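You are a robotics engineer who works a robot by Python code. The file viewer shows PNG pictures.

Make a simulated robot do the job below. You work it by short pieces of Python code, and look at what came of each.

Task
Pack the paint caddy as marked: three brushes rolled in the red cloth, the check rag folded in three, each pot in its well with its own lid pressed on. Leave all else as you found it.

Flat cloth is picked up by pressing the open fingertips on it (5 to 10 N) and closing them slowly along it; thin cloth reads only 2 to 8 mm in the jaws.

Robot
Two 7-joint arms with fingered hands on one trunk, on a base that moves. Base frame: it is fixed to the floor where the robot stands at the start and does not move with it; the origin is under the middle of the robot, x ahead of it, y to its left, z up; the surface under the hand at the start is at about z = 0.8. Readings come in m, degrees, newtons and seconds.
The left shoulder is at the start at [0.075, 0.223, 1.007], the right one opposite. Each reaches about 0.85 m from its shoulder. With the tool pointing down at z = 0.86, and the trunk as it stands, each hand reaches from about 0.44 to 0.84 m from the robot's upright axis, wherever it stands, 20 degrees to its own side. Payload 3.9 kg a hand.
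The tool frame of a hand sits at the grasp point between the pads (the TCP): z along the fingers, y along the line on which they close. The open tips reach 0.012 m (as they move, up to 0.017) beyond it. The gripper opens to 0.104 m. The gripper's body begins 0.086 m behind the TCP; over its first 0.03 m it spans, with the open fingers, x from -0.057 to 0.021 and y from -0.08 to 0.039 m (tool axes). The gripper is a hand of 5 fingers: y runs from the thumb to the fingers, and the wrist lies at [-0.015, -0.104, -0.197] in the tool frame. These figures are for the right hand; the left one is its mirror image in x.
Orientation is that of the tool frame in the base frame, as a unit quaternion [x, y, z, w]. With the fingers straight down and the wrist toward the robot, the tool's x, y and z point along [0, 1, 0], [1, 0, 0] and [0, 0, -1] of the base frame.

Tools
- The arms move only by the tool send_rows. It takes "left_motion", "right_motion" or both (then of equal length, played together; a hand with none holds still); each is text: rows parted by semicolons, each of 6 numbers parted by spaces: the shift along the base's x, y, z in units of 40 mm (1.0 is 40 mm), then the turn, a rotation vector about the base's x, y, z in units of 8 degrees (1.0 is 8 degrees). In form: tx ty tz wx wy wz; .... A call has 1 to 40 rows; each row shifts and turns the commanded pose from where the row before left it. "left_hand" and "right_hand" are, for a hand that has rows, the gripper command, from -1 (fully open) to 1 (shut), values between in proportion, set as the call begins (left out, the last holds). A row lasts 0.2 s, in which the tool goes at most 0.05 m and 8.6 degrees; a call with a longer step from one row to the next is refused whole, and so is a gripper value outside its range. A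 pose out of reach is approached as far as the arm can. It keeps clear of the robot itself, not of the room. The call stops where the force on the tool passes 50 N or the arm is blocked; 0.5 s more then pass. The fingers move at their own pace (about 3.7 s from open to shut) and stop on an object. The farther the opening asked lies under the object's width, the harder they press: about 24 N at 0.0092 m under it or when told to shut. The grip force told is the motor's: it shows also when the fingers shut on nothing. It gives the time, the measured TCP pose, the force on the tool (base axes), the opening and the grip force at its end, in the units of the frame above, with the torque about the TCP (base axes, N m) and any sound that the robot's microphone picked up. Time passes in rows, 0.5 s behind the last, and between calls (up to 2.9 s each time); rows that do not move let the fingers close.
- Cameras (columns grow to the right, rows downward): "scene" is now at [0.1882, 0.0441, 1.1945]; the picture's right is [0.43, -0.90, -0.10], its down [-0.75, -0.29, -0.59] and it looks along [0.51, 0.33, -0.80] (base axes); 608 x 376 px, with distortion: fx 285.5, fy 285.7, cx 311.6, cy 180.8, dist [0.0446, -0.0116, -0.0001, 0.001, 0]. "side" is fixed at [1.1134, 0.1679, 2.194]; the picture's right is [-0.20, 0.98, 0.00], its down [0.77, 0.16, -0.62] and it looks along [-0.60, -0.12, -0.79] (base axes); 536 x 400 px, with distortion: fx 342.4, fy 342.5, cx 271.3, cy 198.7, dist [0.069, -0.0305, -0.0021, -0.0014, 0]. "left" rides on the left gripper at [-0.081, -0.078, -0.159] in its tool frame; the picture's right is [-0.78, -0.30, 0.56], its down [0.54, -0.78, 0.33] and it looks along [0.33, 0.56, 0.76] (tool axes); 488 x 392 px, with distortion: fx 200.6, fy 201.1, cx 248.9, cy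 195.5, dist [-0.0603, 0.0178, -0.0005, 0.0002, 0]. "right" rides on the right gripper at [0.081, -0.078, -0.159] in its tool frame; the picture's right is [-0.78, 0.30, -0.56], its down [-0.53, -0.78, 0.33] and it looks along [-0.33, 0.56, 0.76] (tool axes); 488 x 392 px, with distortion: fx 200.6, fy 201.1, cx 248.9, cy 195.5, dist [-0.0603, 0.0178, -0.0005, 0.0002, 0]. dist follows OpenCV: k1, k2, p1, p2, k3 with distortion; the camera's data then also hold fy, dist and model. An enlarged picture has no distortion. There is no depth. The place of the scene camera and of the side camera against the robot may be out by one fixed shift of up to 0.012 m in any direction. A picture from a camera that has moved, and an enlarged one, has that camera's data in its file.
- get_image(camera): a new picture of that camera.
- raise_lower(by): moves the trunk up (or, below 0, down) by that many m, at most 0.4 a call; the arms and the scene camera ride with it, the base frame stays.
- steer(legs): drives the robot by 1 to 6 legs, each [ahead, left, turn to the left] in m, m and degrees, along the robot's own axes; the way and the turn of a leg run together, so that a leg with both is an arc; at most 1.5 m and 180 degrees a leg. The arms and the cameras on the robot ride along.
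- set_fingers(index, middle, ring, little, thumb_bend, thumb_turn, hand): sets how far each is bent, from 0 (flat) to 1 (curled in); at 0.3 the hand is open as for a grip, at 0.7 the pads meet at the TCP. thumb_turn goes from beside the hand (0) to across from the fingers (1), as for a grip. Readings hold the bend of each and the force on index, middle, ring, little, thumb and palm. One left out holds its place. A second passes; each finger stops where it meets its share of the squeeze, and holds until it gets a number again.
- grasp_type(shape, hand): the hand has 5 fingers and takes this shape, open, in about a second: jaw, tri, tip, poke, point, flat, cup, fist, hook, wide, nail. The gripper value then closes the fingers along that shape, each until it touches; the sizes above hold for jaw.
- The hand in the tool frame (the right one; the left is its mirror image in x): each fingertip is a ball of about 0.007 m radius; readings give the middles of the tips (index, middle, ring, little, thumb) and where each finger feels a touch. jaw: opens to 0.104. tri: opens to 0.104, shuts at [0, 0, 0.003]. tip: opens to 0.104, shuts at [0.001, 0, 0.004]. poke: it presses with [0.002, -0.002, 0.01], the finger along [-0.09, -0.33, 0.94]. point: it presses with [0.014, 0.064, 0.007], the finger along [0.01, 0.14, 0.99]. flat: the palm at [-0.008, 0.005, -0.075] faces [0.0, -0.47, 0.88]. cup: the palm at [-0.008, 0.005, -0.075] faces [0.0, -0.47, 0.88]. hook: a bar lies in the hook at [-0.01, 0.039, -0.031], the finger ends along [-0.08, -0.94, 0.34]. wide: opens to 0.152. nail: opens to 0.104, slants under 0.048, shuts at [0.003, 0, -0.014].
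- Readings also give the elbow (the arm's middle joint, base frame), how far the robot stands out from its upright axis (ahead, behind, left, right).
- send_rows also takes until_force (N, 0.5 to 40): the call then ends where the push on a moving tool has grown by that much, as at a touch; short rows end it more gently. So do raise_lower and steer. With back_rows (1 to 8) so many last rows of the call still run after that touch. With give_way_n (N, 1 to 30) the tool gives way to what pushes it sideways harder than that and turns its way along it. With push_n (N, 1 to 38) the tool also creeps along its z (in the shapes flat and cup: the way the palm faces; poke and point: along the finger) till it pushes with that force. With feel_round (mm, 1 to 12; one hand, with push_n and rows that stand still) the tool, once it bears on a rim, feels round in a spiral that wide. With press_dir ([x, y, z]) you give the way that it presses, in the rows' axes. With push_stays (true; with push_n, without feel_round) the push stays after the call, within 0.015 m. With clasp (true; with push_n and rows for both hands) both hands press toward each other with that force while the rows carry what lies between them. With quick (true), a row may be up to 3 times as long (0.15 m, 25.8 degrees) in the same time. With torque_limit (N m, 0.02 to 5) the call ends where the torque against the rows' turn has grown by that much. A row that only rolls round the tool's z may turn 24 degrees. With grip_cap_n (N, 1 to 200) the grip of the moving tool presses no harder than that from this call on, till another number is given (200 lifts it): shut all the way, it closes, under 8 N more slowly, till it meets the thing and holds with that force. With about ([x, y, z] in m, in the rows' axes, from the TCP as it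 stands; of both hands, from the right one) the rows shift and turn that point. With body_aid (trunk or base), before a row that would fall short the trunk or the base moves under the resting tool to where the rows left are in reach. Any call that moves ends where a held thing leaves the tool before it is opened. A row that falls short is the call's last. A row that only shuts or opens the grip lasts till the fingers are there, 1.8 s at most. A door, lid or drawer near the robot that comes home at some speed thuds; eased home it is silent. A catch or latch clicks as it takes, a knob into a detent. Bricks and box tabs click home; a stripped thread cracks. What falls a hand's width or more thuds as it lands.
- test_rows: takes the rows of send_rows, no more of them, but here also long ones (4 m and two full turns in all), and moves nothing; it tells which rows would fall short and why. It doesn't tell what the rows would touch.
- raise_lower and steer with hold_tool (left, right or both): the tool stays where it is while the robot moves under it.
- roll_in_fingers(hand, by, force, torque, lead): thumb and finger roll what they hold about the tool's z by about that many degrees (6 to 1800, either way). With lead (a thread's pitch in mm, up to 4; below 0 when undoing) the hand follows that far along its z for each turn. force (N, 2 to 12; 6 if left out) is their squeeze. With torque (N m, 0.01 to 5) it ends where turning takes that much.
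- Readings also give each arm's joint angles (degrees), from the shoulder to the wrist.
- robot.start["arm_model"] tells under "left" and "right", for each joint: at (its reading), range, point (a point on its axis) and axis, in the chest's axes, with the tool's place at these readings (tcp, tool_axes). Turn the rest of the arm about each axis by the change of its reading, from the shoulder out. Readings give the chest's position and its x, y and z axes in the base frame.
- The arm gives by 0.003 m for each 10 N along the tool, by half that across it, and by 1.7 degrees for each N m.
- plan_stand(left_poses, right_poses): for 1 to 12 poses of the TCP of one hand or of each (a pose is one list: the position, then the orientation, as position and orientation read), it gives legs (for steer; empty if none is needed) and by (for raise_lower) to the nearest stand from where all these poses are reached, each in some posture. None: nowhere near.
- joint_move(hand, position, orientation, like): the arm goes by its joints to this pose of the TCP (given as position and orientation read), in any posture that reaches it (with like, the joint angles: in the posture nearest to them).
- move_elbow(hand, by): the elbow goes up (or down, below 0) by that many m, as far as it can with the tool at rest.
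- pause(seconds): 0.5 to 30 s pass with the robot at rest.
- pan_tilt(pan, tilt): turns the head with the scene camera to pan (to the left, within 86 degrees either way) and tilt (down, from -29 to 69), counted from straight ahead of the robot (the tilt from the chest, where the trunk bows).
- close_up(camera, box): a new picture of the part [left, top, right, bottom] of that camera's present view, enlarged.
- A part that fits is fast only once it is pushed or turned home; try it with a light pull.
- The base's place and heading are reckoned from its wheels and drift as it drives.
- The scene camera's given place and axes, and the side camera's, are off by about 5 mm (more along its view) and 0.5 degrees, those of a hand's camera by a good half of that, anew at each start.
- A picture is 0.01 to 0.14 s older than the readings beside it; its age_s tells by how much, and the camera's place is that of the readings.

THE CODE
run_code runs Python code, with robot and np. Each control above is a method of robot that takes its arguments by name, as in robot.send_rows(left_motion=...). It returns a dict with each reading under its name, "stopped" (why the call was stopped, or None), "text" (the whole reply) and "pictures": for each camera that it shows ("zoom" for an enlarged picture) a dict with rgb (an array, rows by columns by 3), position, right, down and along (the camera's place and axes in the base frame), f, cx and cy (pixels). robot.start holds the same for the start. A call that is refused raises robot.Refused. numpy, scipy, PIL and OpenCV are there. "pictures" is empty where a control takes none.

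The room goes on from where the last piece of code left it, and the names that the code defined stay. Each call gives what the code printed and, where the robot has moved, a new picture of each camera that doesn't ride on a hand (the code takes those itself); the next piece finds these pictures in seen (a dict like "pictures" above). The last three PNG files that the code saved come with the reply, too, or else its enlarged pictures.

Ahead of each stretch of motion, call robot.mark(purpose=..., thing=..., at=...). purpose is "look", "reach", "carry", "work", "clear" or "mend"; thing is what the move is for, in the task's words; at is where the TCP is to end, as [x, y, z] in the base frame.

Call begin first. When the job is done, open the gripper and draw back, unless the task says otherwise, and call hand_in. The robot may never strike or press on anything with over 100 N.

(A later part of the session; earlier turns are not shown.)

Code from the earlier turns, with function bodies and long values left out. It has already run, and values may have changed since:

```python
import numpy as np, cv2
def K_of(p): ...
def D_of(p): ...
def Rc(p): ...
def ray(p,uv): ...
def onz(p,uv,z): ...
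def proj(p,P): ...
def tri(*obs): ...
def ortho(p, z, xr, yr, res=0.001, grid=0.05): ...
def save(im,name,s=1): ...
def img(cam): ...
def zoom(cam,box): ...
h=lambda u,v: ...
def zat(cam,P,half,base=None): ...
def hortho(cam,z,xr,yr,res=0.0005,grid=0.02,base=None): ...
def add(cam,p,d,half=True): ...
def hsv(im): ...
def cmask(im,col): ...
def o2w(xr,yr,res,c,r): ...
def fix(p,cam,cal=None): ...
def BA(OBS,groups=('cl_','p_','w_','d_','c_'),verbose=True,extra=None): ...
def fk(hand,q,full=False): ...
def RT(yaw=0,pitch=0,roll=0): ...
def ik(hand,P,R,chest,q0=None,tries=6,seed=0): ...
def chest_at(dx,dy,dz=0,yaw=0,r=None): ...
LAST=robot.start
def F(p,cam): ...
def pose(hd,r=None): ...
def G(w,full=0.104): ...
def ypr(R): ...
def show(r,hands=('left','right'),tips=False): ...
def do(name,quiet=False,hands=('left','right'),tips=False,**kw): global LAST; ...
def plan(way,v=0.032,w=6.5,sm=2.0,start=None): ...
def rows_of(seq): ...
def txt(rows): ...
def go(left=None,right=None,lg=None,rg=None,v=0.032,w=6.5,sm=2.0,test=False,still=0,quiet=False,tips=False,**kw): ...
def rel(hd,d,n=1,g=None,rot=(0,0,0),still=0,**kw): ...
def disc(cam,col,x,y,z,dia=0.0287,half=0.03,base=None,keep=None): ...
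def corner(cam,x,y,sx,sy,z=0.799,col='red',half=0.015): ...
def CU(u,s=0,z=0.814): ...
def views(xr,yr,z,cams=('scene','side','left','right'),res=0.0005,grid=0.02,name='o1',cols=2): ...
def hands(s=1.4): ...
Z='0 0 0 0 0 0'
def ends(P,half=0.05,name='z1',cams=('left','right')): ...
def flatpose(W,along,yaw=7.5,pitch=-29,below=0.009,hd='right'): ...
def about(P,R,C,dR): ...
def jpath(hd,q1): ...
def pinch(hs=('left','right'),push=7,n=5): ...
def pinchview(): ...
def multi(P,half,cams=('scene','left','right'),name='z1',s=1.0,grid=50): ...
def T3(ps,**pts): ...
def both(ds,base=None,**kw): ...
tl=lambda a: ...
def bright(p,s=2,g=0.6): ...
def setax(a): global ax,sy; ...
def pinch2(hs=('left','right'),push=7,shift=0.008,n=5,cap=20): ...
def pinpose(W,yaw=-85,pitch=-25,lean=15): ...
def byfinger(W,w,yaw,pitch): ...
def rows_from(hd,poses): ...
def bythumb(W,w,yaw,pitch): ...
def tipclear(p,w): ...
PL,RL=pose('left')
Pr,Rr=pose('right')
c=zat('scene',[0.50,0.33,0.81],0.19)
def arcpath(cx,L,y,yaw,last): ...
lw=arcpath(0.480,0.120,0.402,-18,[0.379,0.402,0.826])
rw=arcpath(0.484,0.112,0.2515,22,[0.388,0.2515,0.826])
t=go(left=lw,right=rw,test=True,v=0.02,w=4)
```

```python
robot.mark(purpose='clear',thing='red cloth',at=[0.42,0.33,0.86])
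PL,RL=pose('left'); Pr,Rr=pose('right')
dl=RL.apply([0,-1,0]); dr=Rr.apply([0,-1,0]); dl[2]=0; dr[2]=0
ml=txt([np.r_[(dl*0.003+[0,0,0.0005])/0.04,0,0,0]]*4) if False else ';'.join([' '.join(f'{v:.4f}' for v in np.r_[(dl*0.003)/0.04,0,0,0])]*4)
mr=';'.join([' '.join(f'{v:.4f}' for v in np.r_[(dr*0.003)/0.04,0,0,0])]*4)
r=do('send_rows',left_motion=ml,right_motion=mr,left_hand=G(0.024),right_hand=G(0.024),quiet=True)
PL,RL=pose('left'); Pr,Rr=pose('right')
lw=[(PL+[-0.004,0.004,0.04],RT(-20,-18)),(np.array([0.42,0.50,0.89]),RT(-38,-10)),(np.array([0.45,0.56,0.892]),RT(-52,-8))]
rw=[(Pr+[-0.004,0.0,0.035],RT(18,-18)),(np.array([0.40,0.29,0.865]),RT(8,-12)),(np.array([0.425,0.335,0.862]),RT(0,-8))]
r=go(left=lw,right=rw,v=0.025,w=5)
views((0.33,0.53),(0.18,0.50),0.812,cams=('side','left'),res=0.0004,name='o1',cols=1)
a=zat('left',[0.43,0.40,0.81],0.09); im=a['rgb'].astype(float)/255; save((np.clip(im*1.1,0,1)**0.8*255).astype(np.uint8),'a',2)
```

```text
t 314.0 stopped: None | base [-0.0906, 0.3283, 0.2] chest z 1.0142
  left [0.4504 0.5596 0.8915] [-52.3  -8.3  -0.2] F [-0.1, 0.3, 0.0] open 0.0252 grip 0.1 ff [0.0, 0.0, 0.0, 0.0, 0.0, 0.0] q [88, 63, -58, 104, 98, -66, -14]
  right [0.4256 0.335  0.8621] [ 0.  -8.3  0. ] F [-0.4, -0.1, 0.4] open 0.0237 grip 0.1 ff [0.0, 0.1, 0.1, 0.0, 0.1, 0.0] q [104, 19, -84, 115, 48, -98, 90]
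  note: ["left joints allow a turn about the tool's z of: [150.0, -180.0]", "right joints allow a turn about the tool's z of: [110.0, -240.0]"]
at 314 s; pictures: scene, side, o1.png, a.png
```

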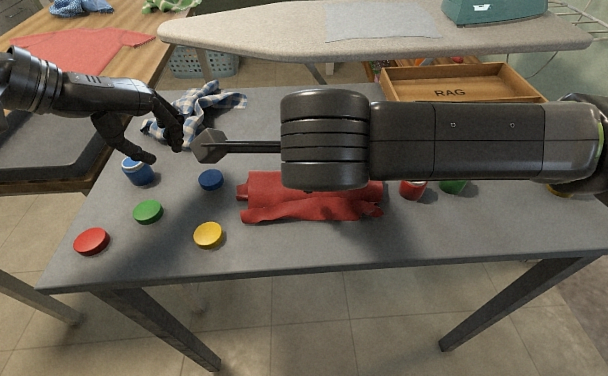

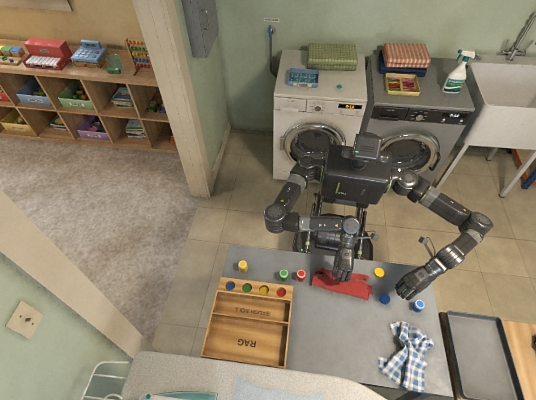

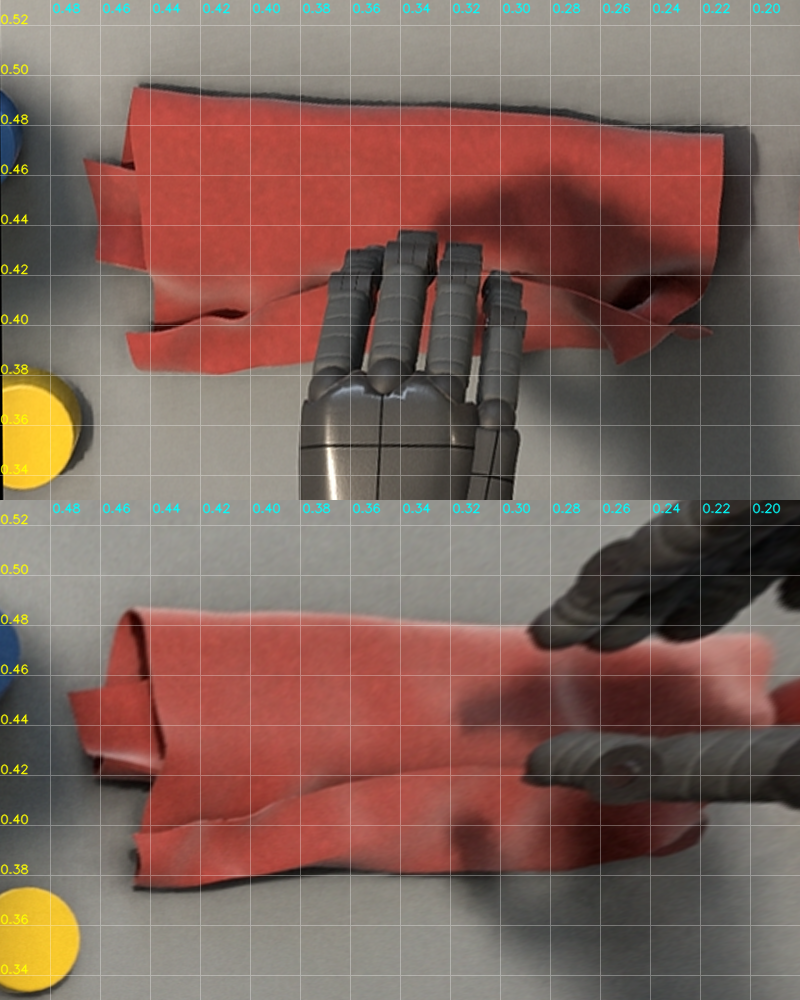

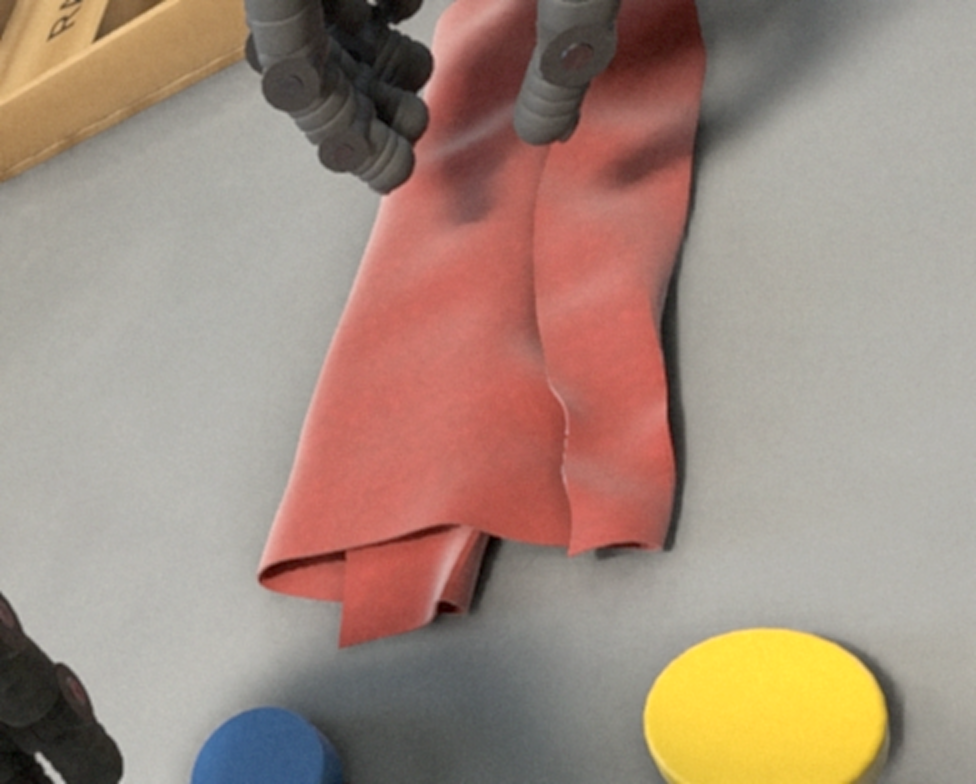

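```python
robot.mark(purpose='work',thing='hem of the red cloth',at=[0.39,0.335,0.823])
P,R=pinpose([0.466,0.335,0.826],-76,-27,22)
Pr2,Rr2=byfinger([0.409,0.333,0.818],0.024,0,12)
lw=[(np.array([0.50,0.44,0.89]),RT(-60,-14,-10)),(P+[0.010,0.01,0.025],R),(P,R)]
rw=[(np.array([0.405,0.335,0.855]),RT(0,0)),(Pr2+[0,0,0.012],Rr2),(Pr2,Rr2)]
t=go(left=lw,right=rw,test=True,v=0.025,w=5)
if 'every row is in reach' in str(t):
    r=go(left=lw,right=rw,v=0.025,w=5)
    r=do('send_rows',left_motion=';'.join([Z]*3),push_n=5,press_dir=[0,0,-1],push_stays=True)
    for hd in('left','right'):
        Pq,Rq=pose(hd); print(np.round(Pq+Rq.apply(np.array(LAST[hd+'_fingertips'])),4))
    a=zat('left',[0.42,0.335,0.81],0.08); im=a['rgb'].astype(float)/255; save((np.clip(im*1.2,0,1)**0.7*255).astype(np.uint8),'a',1.6)
```

```text
13 rows: every row is in reach
left fingertips at the last pose, as now bent (base frame): [[0.475, 0.299, 0.841], [0.49, 0.304, 0.835], [0.506, 0.309, 0.832], [0.522, 0.316, 0.839], [0.466, 0.335, 0.827]]
right fingertips at the last pose, as now bent (base frame): [[0.409, 0.339, 0.818], [0.409, 0.322, 0.818], [0.41, 0.305, 0.822], [0.415, 0.291, 0.834], [0.371, 0.333, 0.827]]
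t 317.2 stopped: None | base [-0.0906, 0.3283, 0.2] chest z 1.0129
  left [0.4739 0.3186 0.8361] [-66.8 -19.6 -22.3] F [0.5, 0.1, -0.2] open 0.0252 grip 0.0 ff [0.0, 0.0, 0.0, 0.0, 0.0, 0.0] q [82, 28, -61, 80, 111, -60, -26]
  right [0.3909 0.3327 0.8264] [ 0.  11.9  0. ] F [-0.1, -0.1, 0.5] open 0.0237 grip 0.0 ff [0.1, 0.0, 0.0, 0.0, 0.0, 0.1] q [100, 19, -80, 108, 65, -98, 85]
  note: ["left joints allow a turn about the tool's z of: [70.0, -180.0]", "right joints allow a turn about the tool's z of: [110.0, -190.0]"]
t 318.3 stopped: None | base [-0.0906, 0.3283, 0.2] chest z 1.013
  left [0.4746 0.3194 0.832 ] [-66.8 -19.6 -22.3] F [0.7, 0.9, 4.4] open 0.0237 grip 0.1 ff [0.0, 0.0, 0.0, 0.0, 0.6, 0.0] q [82, 28, -61, 80, 111, -60, -26]
  right [0.3907 0.3329 0.8266] [ 0.  11.9  0. ] F [-0.2, -0.1, 0.6] open 0.0237 grip 0.1 ff [0.0, 0.0, 0.0, 0.0, 0.1, 0.0] q [100, 19, -80, 108, 65, -98, 85]
  note: ["left joints allow a turn about the tool's z of: [70.0, -180.0]"]
[[0.4761 0.3001 0.8363]
 [0.4901 0.3031 0.8309]
 [0.507  0.31   0.8287]
 [0.5241 0.3172 0.8343]
 [0.4669 0.3321 0.824 ]]
[[0.4087 0.3389 0.8183]
 [0.4089 0.3217 0.8192]
 [0.4112 0.3041 0.8226]
 [0.4159 0.2909 0.8347]
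 [0.3706 0.3324 0.8282]]
at 319 s; pictures: scene, side, a.png
```

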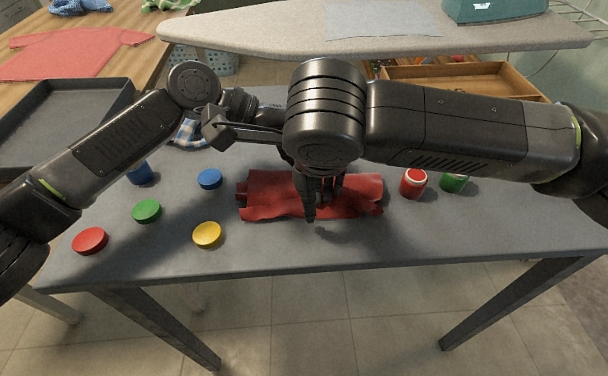

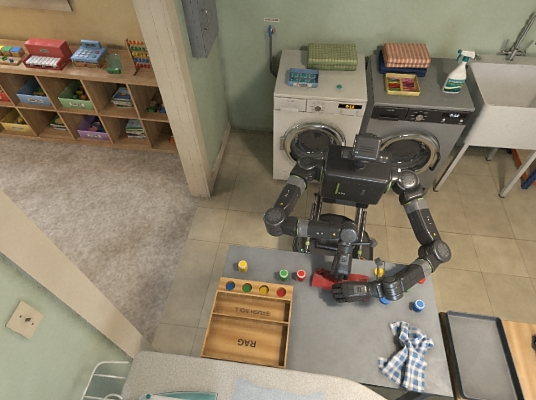

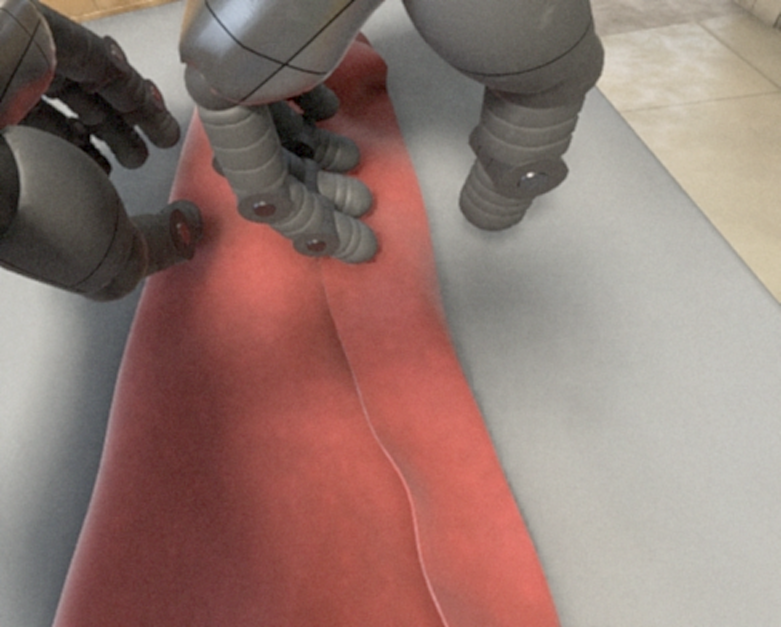

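```python
m=';'.join([Z]*2+['-0.15 0 0 0 0 0']*12)
r=do('send_rows',right_motion=m,push_n=1.6,press_dir=[0,0,-1])
for hd in('left','right'):
    Pq,Rq=pose(hd); print(np.round(Pq+Rq.apply(np.array(LAST[hd+'_fingertips'])),4))
a=zat('left',[0.39,0.335,0.81],0.09); im=a['rgb'].astype(float)/255; save((np.clip(im*1.2,0,1)**0.7*255).astype(np.uint8),'a',1.6)
views((0.31,0.52),(0.18,0.50),0.806,cams=('side','scene'),res=0.0004,name='o1',cols=1)
```

```text
t 322.5 stopped: None | base [-0.0906, 0.3283, 0.2] chest z 1.0129
  left [0.4746 0.3184 0.8337] [-66.8 -19.6 -22.3] F [0.6, -0.5, 5.1] open 0.0255 grip 0.1 ff [0.0, 0.0, 0.1, 0.1, 0.7, 0.0] q [82, 28, -61, 80, 111, -60, -26]
  right [0.3183 0.3324 0.8192] [ 0.  11.9  0. ] F [-0.1, 0.1, 0.4] open 0.0237 grip 0.2 ff [0.0, 0.0, 0.0, 0.0, 0.0, 0.0] q [99, 18, -79, 122, 65, -105, 98]
  note: ["right joints allow a turn about the tool's z of: [110.0, -240.0]"]
[[0.4761 0.2991 0.838 ]
 [0.4901 0.3021 0.8326]
 [0.507  0.309  0.8304]
 [0.5241 0.3162 0.836 ]
 [0.4666 0.3348 0.8241]]
[[0.3363 0.3384 0.8109]
 [0.3365 0.3212 0.8118]
 [0.3388 0.3036 0.8152]
 [0.3435 0.2904 0.8273]
 [0.2982 0.3319 0.8208]]
at 322 s; pictures: scene, side, a.png, o1.png
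```

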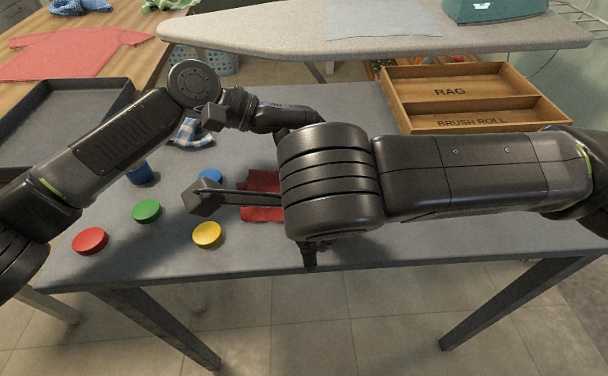

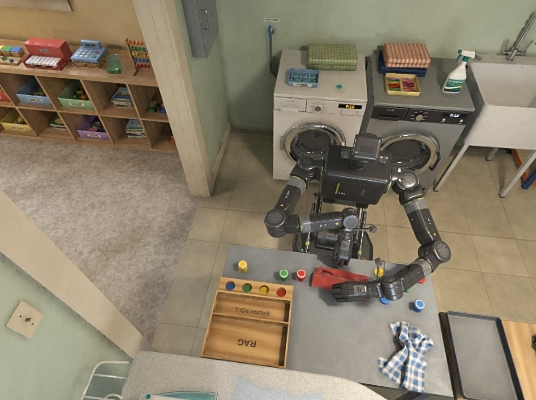

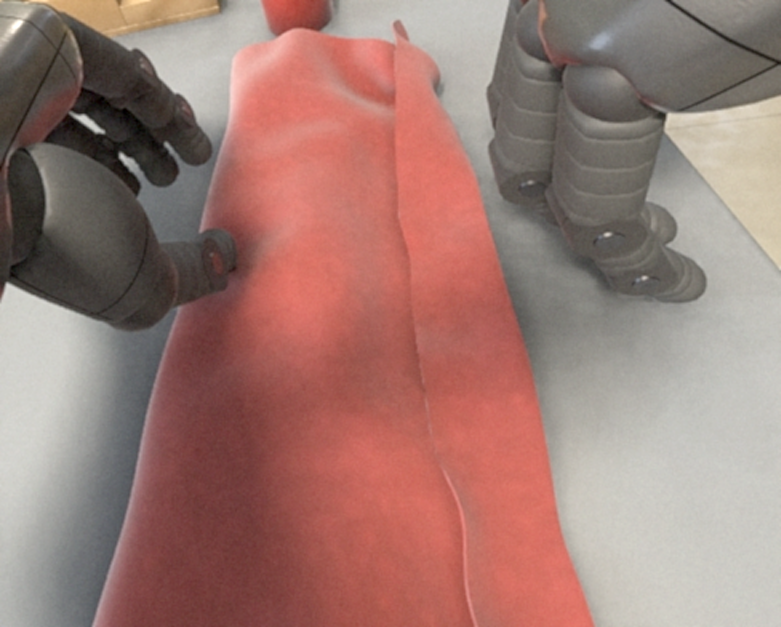

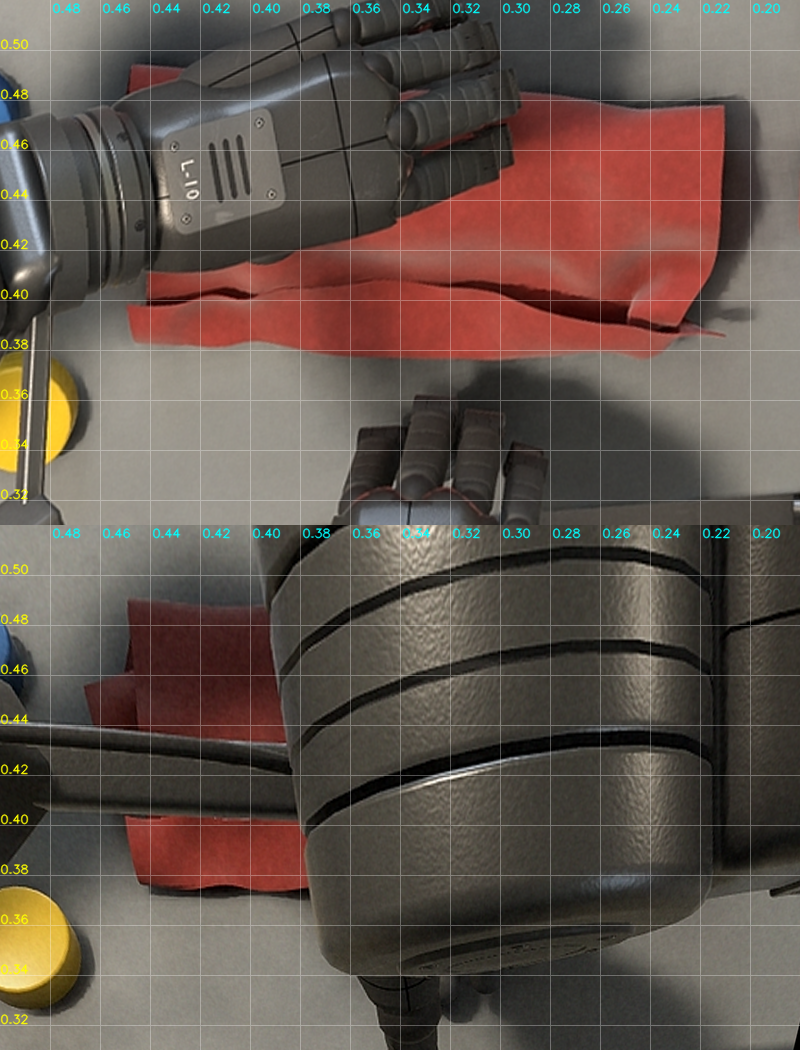

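```python
robot.mark(purpose='work',thing='hem of the red cloth',at=[0.325,0.333,0.818])
rp=[byfinger(W,0.024,0,12) for W in ([0.340,0.333,0.821],[0.355,0.333,0.829],[0.378,0.333,0.830],[0.396,0.333,0.825],[0.402,0.333,0.817],[0.402,0.333,0.812])]
r=do('send_rows',right_motion=rows_from('right',rp),quiet=True)
m=';'.join([Z]*4+['-0.14 0 0 0 0 0']*11)
r=do('send_rows',right_motion=m,push_n=3,press_dir=[0,0,-1])
for hd in('left','right'):
    Pq,Rq=pose(hd); print(np.round(Pq+Rq.apply(np.array(LAST[hd+'_fingertips'])),4))
a=zat('left',[0.39,0.335,0.81],0.09); im=a['rgb'].astype(float)/255; save((np.clip(im*1.2,0,1)**0.7*255).astype(np.uint8),'a',1.6)
views((0.31,0.52),(0.18,0.50),0.806,cams=('side','right'),res=0.0004,name='o1',cols=1)
```

```text
t 328.1 stopped: None | base [-0.0906, 0.3283, 0.2] chest z 1.0117
  left [0.4742 0.3188 0.8336] [-66.8 -19.6 -22.3] F [-0.1, 0.6, 5.4] open 0.0235 grip 0.2 ff [0.0, 0.1, 0.0, 0.0, 0.7, 0.0] q [82, 28, -61, 80, 111, -60, -26]
  right [0.3233 0.3338 0.8156] [-0.1 12.  -0. ] F [0.7, -0.3, 2.8] open 0.0252 grip 0.0 ff [2.6, 0.0, 0.0, 0.0, 0.0, 0.0] q [104, 19, -85, 121, 68, -99, 99]
  note: ["right joints allow a turn about the tool's z of: [110.0, -240.0]"]
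[[0.4757 0.2995 0.8379]
 [0.4897 0.3025 0.8325]
 [0.5066 0.3094 0.8303]
 [0.5237 0.3166 0.8359]
 [0.4664 0.3345 0.8245]]
[[0.3413 0.3398 0.8073]
 [0.3414 0.3226 0.8082]
 [0.3438 0.305  0.8115]
 [0.3485 0.2918 0.8236]
 [0.3032 0.3333 0.8172]]
at 328 s; pictures: scene, side, a.png, o1.png
```

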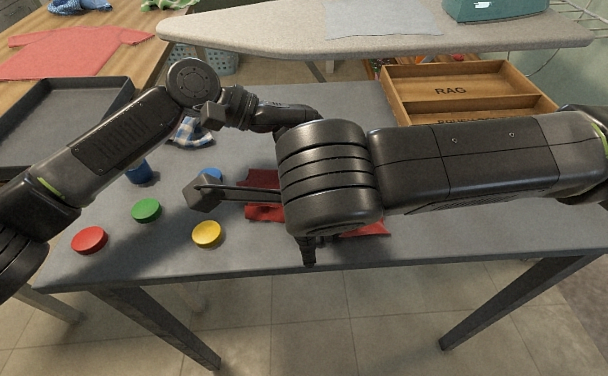

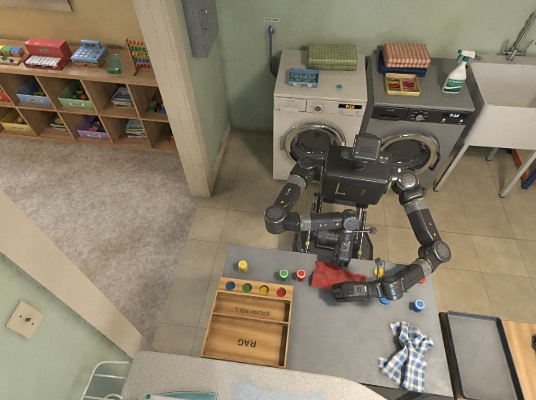

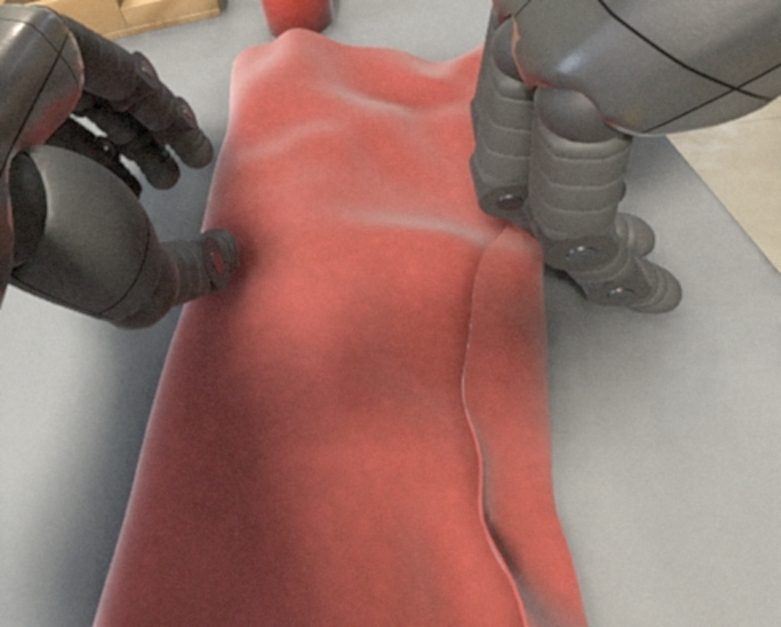

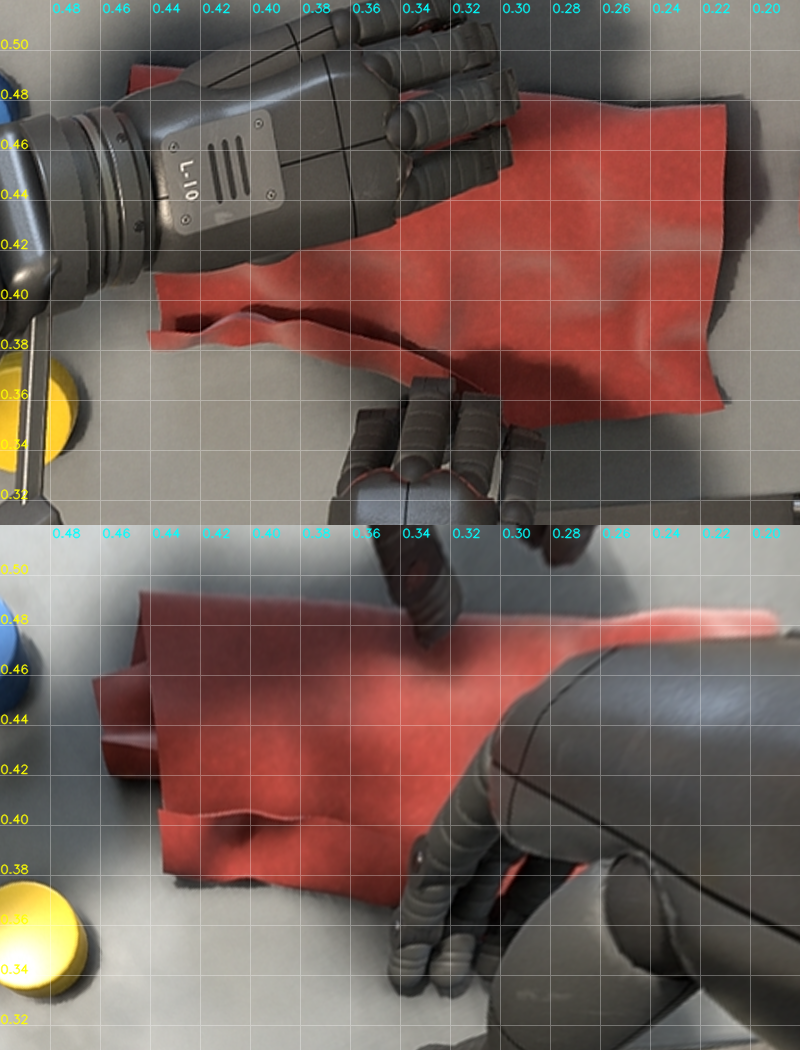

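```python
robot.mark(purpose='work',thing='hem of the red cloth',at=[0.335,0.388,0.817])
PL,RL=pose('left'); Pr,Rr=pose('right')
Pr2,Rr2=byfinger([0.409,0.392,0.8135],0.024,2,14)
lw=[(PL+[0.012,0.005,0.025],RL),(np.array([0.50,0.47,0.895]),RT(-60,-14,-10)),(np.array([0.46,0.575,0.895]),RT(-52,-8))]
rw=[(Pr+[0.0,0.004,0.03],Rr),(Pr2+[-0.02,-0.01,0.03],Rr2),(Pr2+[0,0,0.016],Rr2)]
r=go(left=lw,right=rw,v=0.028,w=5)
rp=[byfinger([x,0.392,z],0.024,2,14) for x,z in ((0.409,0.821),(0.408,0.815),(0.402,0.8128),(0.394,0.812),(0.386,0.812),(0.378,0.812),(0.370,0.812),(0.362,0.812),(0.354,0.812),(0.347,0.813),(0.343,0.820))]
r=do('send_rows',right_motion=rows_from('right',rp))
a=zat('left',[0.41,0.39,0.81],0.10); im=a['rgb'].astype(float)/255; save((np.clip(im*1.1,0,1)**0.8*255).astype(np.uint8),'a',1.8)
views((0.31,0.52),(0.18,0.50),0.806,cams=('side','left'),res=0.0004,name='o1',cols=1)
```

```text
t 331.3 stopped: None | base [-0.0906, 0.3283, 0.2] chest z 1.0128
  left [0.4598 0.5754 0.8923] [-52.1  -8.1  -0.4] F [-0.1, 0.2, -0.3] open 0.0241 grip 0.0 ff [0.0, 0.0, 0.0, 0.0, 0.0, 0.0] q [88, 63, -57, 101, 100, -67, -17]
  right [0.392  0.3918 0.8367] [ 2.  14.1  0. ] F [-0.2, 0.0, 0.2] open 0.0252 grip 0.0 ff [0.1, 0.1, 0.1, 0.0, 0.0, 0.1] q [105, 9, -83, 98, 70, -95, 85]
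  note: ["left joints allow a turn about the tool's z of: [150.0, -200.0]", "right joints allow a turn about the tool's z of: [80.0, -160.0]"]
t 333.8 stopped: None | base [-0.0906, 0.3283, 0.2] chest z 1.0129
  left [0.4596 0.5751 0.8925] [-52.2  -8.1  -0.4] F [0.1, 0.3, -0.1] open 0.0241 grip 0.0 ff [0.0, 0.0, 0.0, 0.1, 0.0, 0.1] q [88, 63, -58, 101, 100, -67, -17]
  right [0.3255 0.3916 0.8288] [ 2.  14.1  0. ] F [-0.1, -0.1, 0.0] open 0.0252 grip 0.1 ff [0.1, 0.0, 0.0, 0.0, 0.0, 0.0] q [105, 9, -83, 111, 70, -99, 97]
  note: ["right joints allow a turn about the tool's z of: [100.0, -230.0]"]
at 334 s; pictures: scene, side, a.png, o1.png
```

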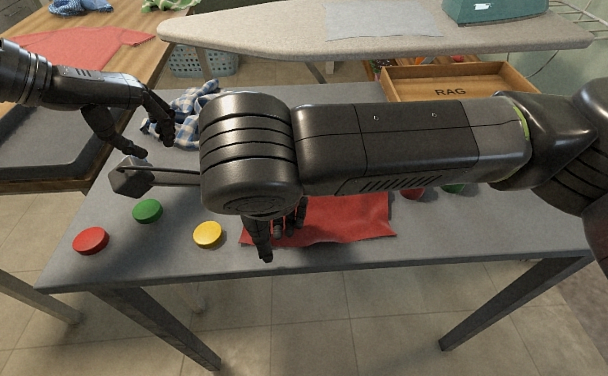

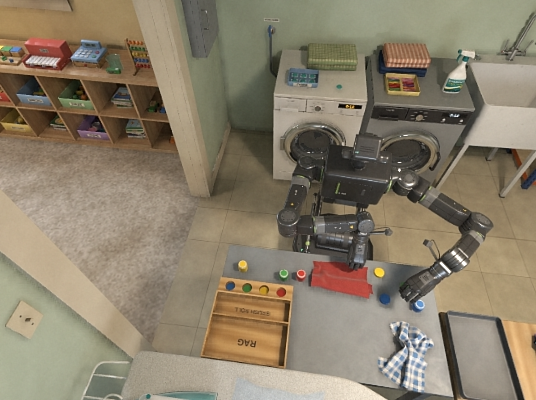

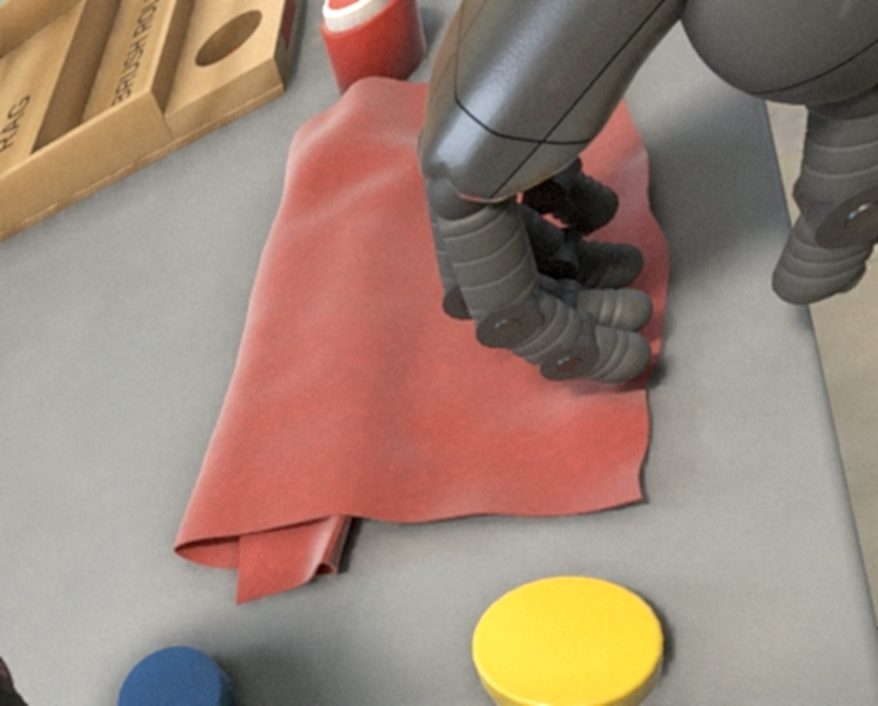

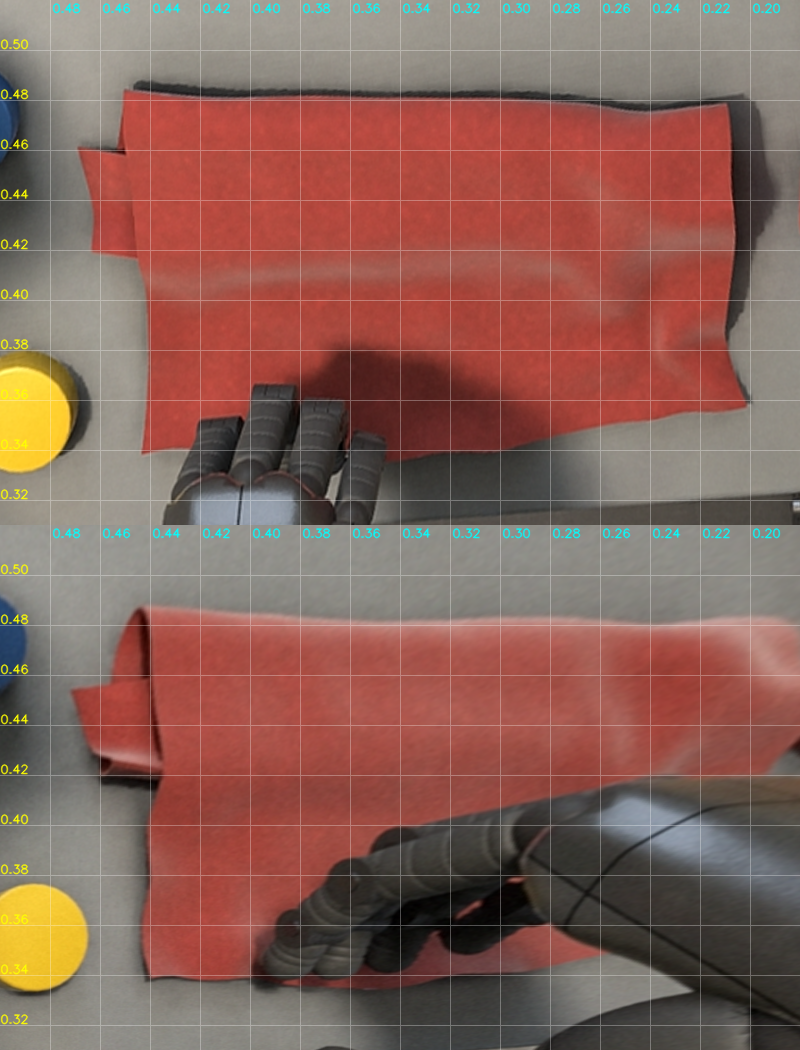

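```python
robot.mark(purpose='reach',thing='brush roll',at=[0.459,0.333,0.815])
Pr,Rr=pose('right')
Pg=np.array([0.4595,0.333,0.8152]); Rg=RT(0,0)
r=go(right=[(Pr+[0.01,-0.004,0.03],RT(1,10)),(Pg+[-0.004,0.002,0.04],Rg),(Pg+[0,0,0.004],Rg)],rg=G(0.052),v=0.024,w=5)
r=go(right=[(Pg,Rg)],v=0.003,until_force=3)
Pq,Rq=pose('right'); print(np.round(Pq+Rq.apply(np.array(LAST['right_fingertips'])),4))
a=zat('left',[0.44,0.37,0.81],0.10); im=a['rgb'].astype(float)/255; save((np.clip(im*1.1,0,1)**0.8*255).astype(np.uint8),'a',1.8)
```

```text
t 336.6 stopped: None | base [-0.0907, 0.3283, 0.2] chest z 1.0126
  right [0.4593 0.334  0.8237] [ 0.1  0.2 -0.1] F [-2.2, 0.1, 10.4] open 0.0519 grip 0.0 ff [0.0, 0.0, 0.0, 0.0, 0.0, 0.1] q [107, 19, -90, 103, 56, -86, 85]
  note: ["right joints allow a turn about the tool's z of: [130.0, -170.0]"]
t 337.9 stopped: stopped in row 3 (right hand): the force on the tool changed by as much as was asked; the commanded pose now lies on the row's line, as far along as the tool got | base [-0.0906, 0.3283, 0.2] chest z 1.0123
  right [0.459  0.3335 0.8231] [ 0.2  0.  -0.3] F [-0.1, -0.1, 0.2] open 0.0505 grip 0.1 ff [0.0, 0.1, 0.0, 0.0, 0.0, 0.0] q [107, 19, -90, 103, 56, -87, 85]
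  note: ["right joints allow a turn about the tool's z of: [130.0, -170.0]", "stopped in row 3 (right hand): the force on the tool changed by as much as was asked; the commanded pose now lies on the row's line, as far along as the tool got"]
[[0.4912 0.3395 0.8189]
 [0.4918 0.3231 0.8189]
 [0.4922 0.3061 0.8231]
 [0.495  0.2905 0.8357]
 [0.4266 0.3336 0.8202]]
at 338 s; pictures: scene, side, a.png
```

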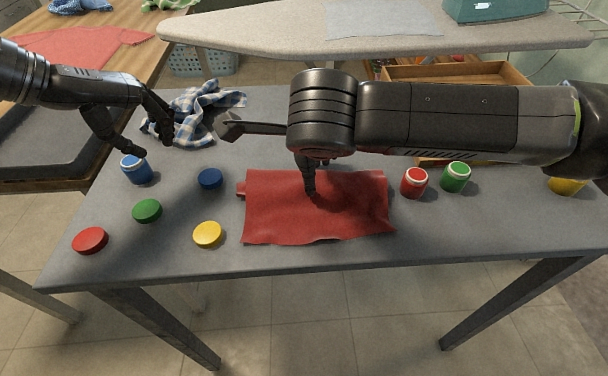

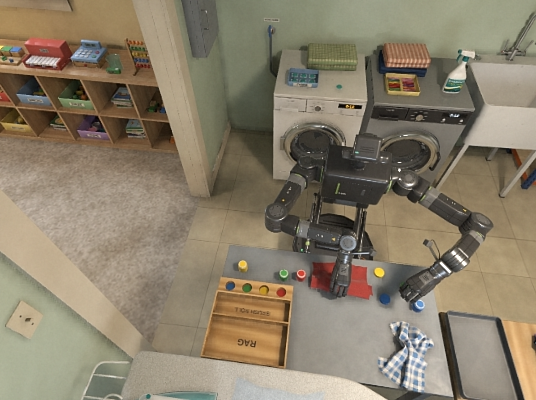

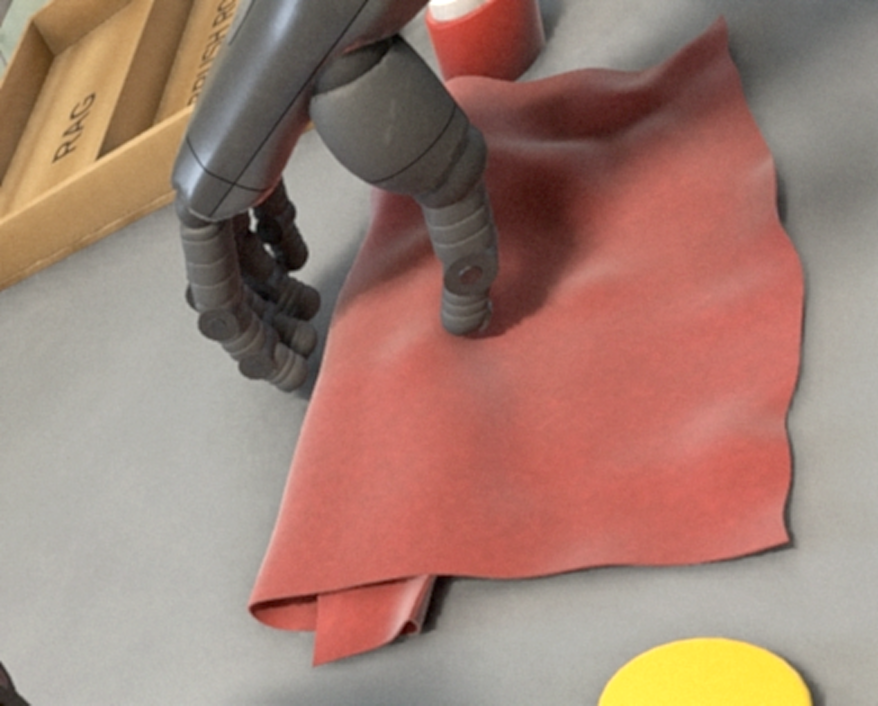

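```python
rp=[byfinger(W,w,0,0) for W,w in (([0.4915,0.333,0.823],0.056),([0.4915,0.333,0.824],0.062),([0.4915,0.333,0.821],0.067),([0.4915,0.333,0.816],0.068),([0.4915,0.333,0.8125],0.068),([0.4915,0.333,0.8108],0.068))]
r=do('send_rows',right_motion=rows_from('right',rp),right_hand=G(0.068),until_force=4)
Pq,Rq=pose('right'); print(np.round(Pq+Rq.apply(np.array(LAST['right_fingertips'])),4))
if not r['stopped']:
    r=do('send_rows',right_motion=';'.join([Z]*9),right_hand=G(0.022),grip_cap_n=9)
    Pq,Rq=pose('right'); print(np.round(Pq+Rq.apply(np.array(LAST['right_fingertips'])),4))
a=zat('left',[0.44,0.38,0.81],0.11); im=a['rgb'].astype(float)/255; save((np.clip(im*1.1,0,1)**0.8*255).astype(np.uint8),'a',1.8)
views((0.32,0.52),(0.18,0.50),0.81,cams=('side','right'),res=0.0004,name='o1',cols=1)
```

```text
t 339.5 stopped: None | base [-0.0906, 0.3283, 0.2] chest z 1.0124
  left [0.4597 0.5751 0.8924] [-52.2  -8.1  -0.4] F [-0.1, 0.1, -0.2] open 0.0241 grip 0.1 ff [0.0, 0.0, 0.0, 0.0, 0.0, 0.0] q [88, 63, -57, 101, 100, -67, -17]
  right [0.4501 0.333  0.8144] [-0.4  0.1  0.2] F [-0.3, -0.1, 0.4] open 0.0661 grip 0.1 ff [0.1, 0.1, 0.0, 0.1, 0.0, 0.0] q [106, 19, -91, 105, 55, -87, 88]
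  note: ["right joints allow a turn about the tool's z of: [120.0, -210.0]"]
[[0.4909 0.3385 0.8106]
 [0.4916 0.3218 0.8106]
 [0.4905 0.3054 0.8147]
 [0.4888 0.2905 0.8267]
 [0.4081 0.3336 0.8113]]
t 342.4 stopped: None | base [-0.0906, 0.3283, 0.2] chest z 1.0124
  left [0.4597 0.5751 0.8924] [-52.2  -8.1  -0.4] F [0.2, 0.3, -0.3] open 0.0241 grip 0.1 ff [0.0, 0.0, 0.1, 0.0, 0.0, 0.0] q [88, 63, -57, 101, 100, -67, -17]
  right [0.4503 0.3329 0.8149] [-0.4  0.1  0.2] F [-0.6, -0.2, 2.0] open 0.0347 grip 8.4 ff [4.8, 0.2, 0.1, 0.0, 6.7, 0.1] q [106, 19, -91, 105, 55, -87, 88]
  note: ["right joints allow a turn about the tool's z of: [120.0, -210.0]"]
[[0.472  0.3386 0.8106]
 [0.472  0.3213 0.8106]
 [0.4691 0.3047 0.8135]
 [0.468  0.2896 0.8263]
 [0.421  0.3345 0.8117]]
at 342 s; pictures: scene, side, a.png, o1.png
```

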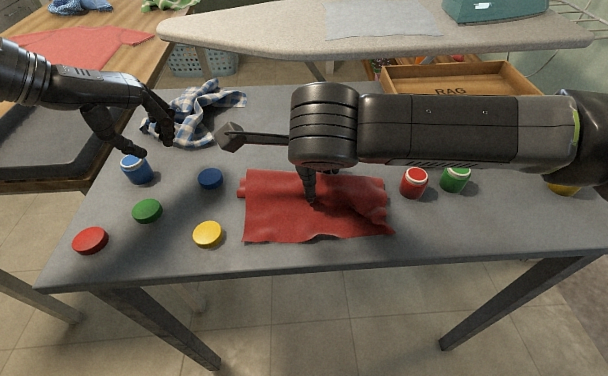

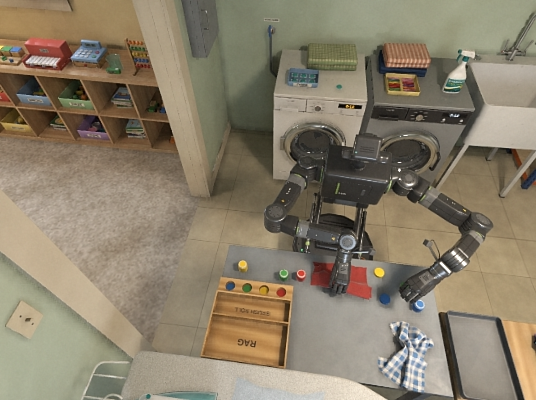

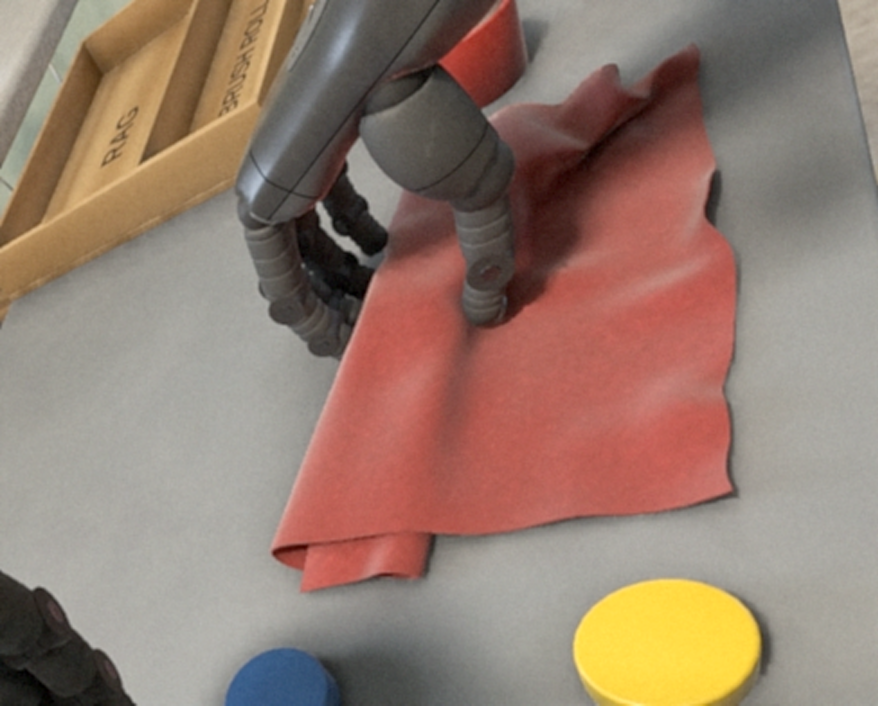

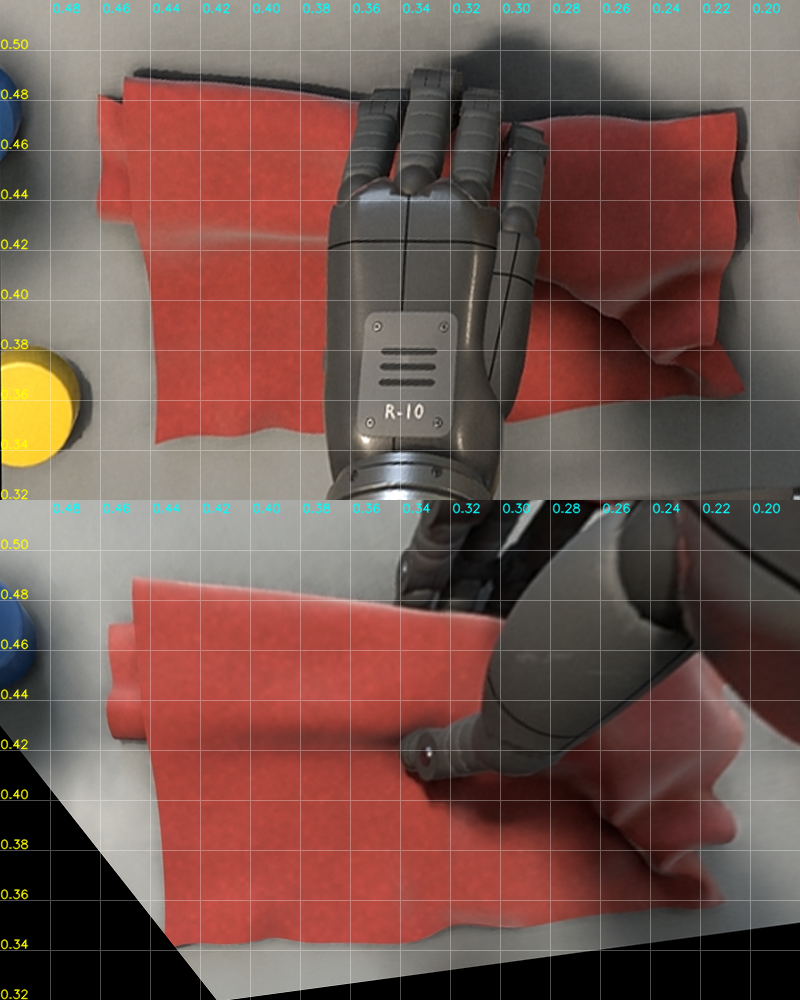

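```python
robot.mark(purpose='carry',thing='brush roll',at=[0.46,0.325,0.935])
Pr,Rr=pose('right')
r=go(right=[(Pr+[-0.004,0,0.03],Rr),(np.array([0.455,0.33,0.935]),RT(2,0))],v=0.016)
a=zat('left',[0.45,0.38,0.89],0.13); im=a['rgb'].astype(float)/255; save((np.clip(im*1.1,0,1)**0.8*255).astype(np.uint8),'a',1.8)
c=zat('scene',[0.45,0.33,0.89],0.17); im=c['rgb'].astype(float)/255; save((np.clip(im*1.3,0,1)**0.7*255).astype(np.uint8),'c',1.5)
b=zat('side',[0.45,0.33,0.9],0.17); save(b['rgb'],'b',1.5)
```

```text
t 344.8 stopped: None | base [-0.0906, 0.3283, 0.2] chest z 1.012
  right [0.4558 0.3295 0.9341] [ 2.1  0.1 -0.1] F [-0.4, 0.0, -0.3] open 0.0346 grip 9.1 ff [5.2, 0.2, 0.0, 0.1, 7.0, 0.0] q [117, 19, -82, 100, 68, -92, 77]
  note: ["right joints allow a turn about the tool's z of: [100.0, -150.0]"]
at 345 s; pictures: scene, side, a.png, c.png, b.png
```

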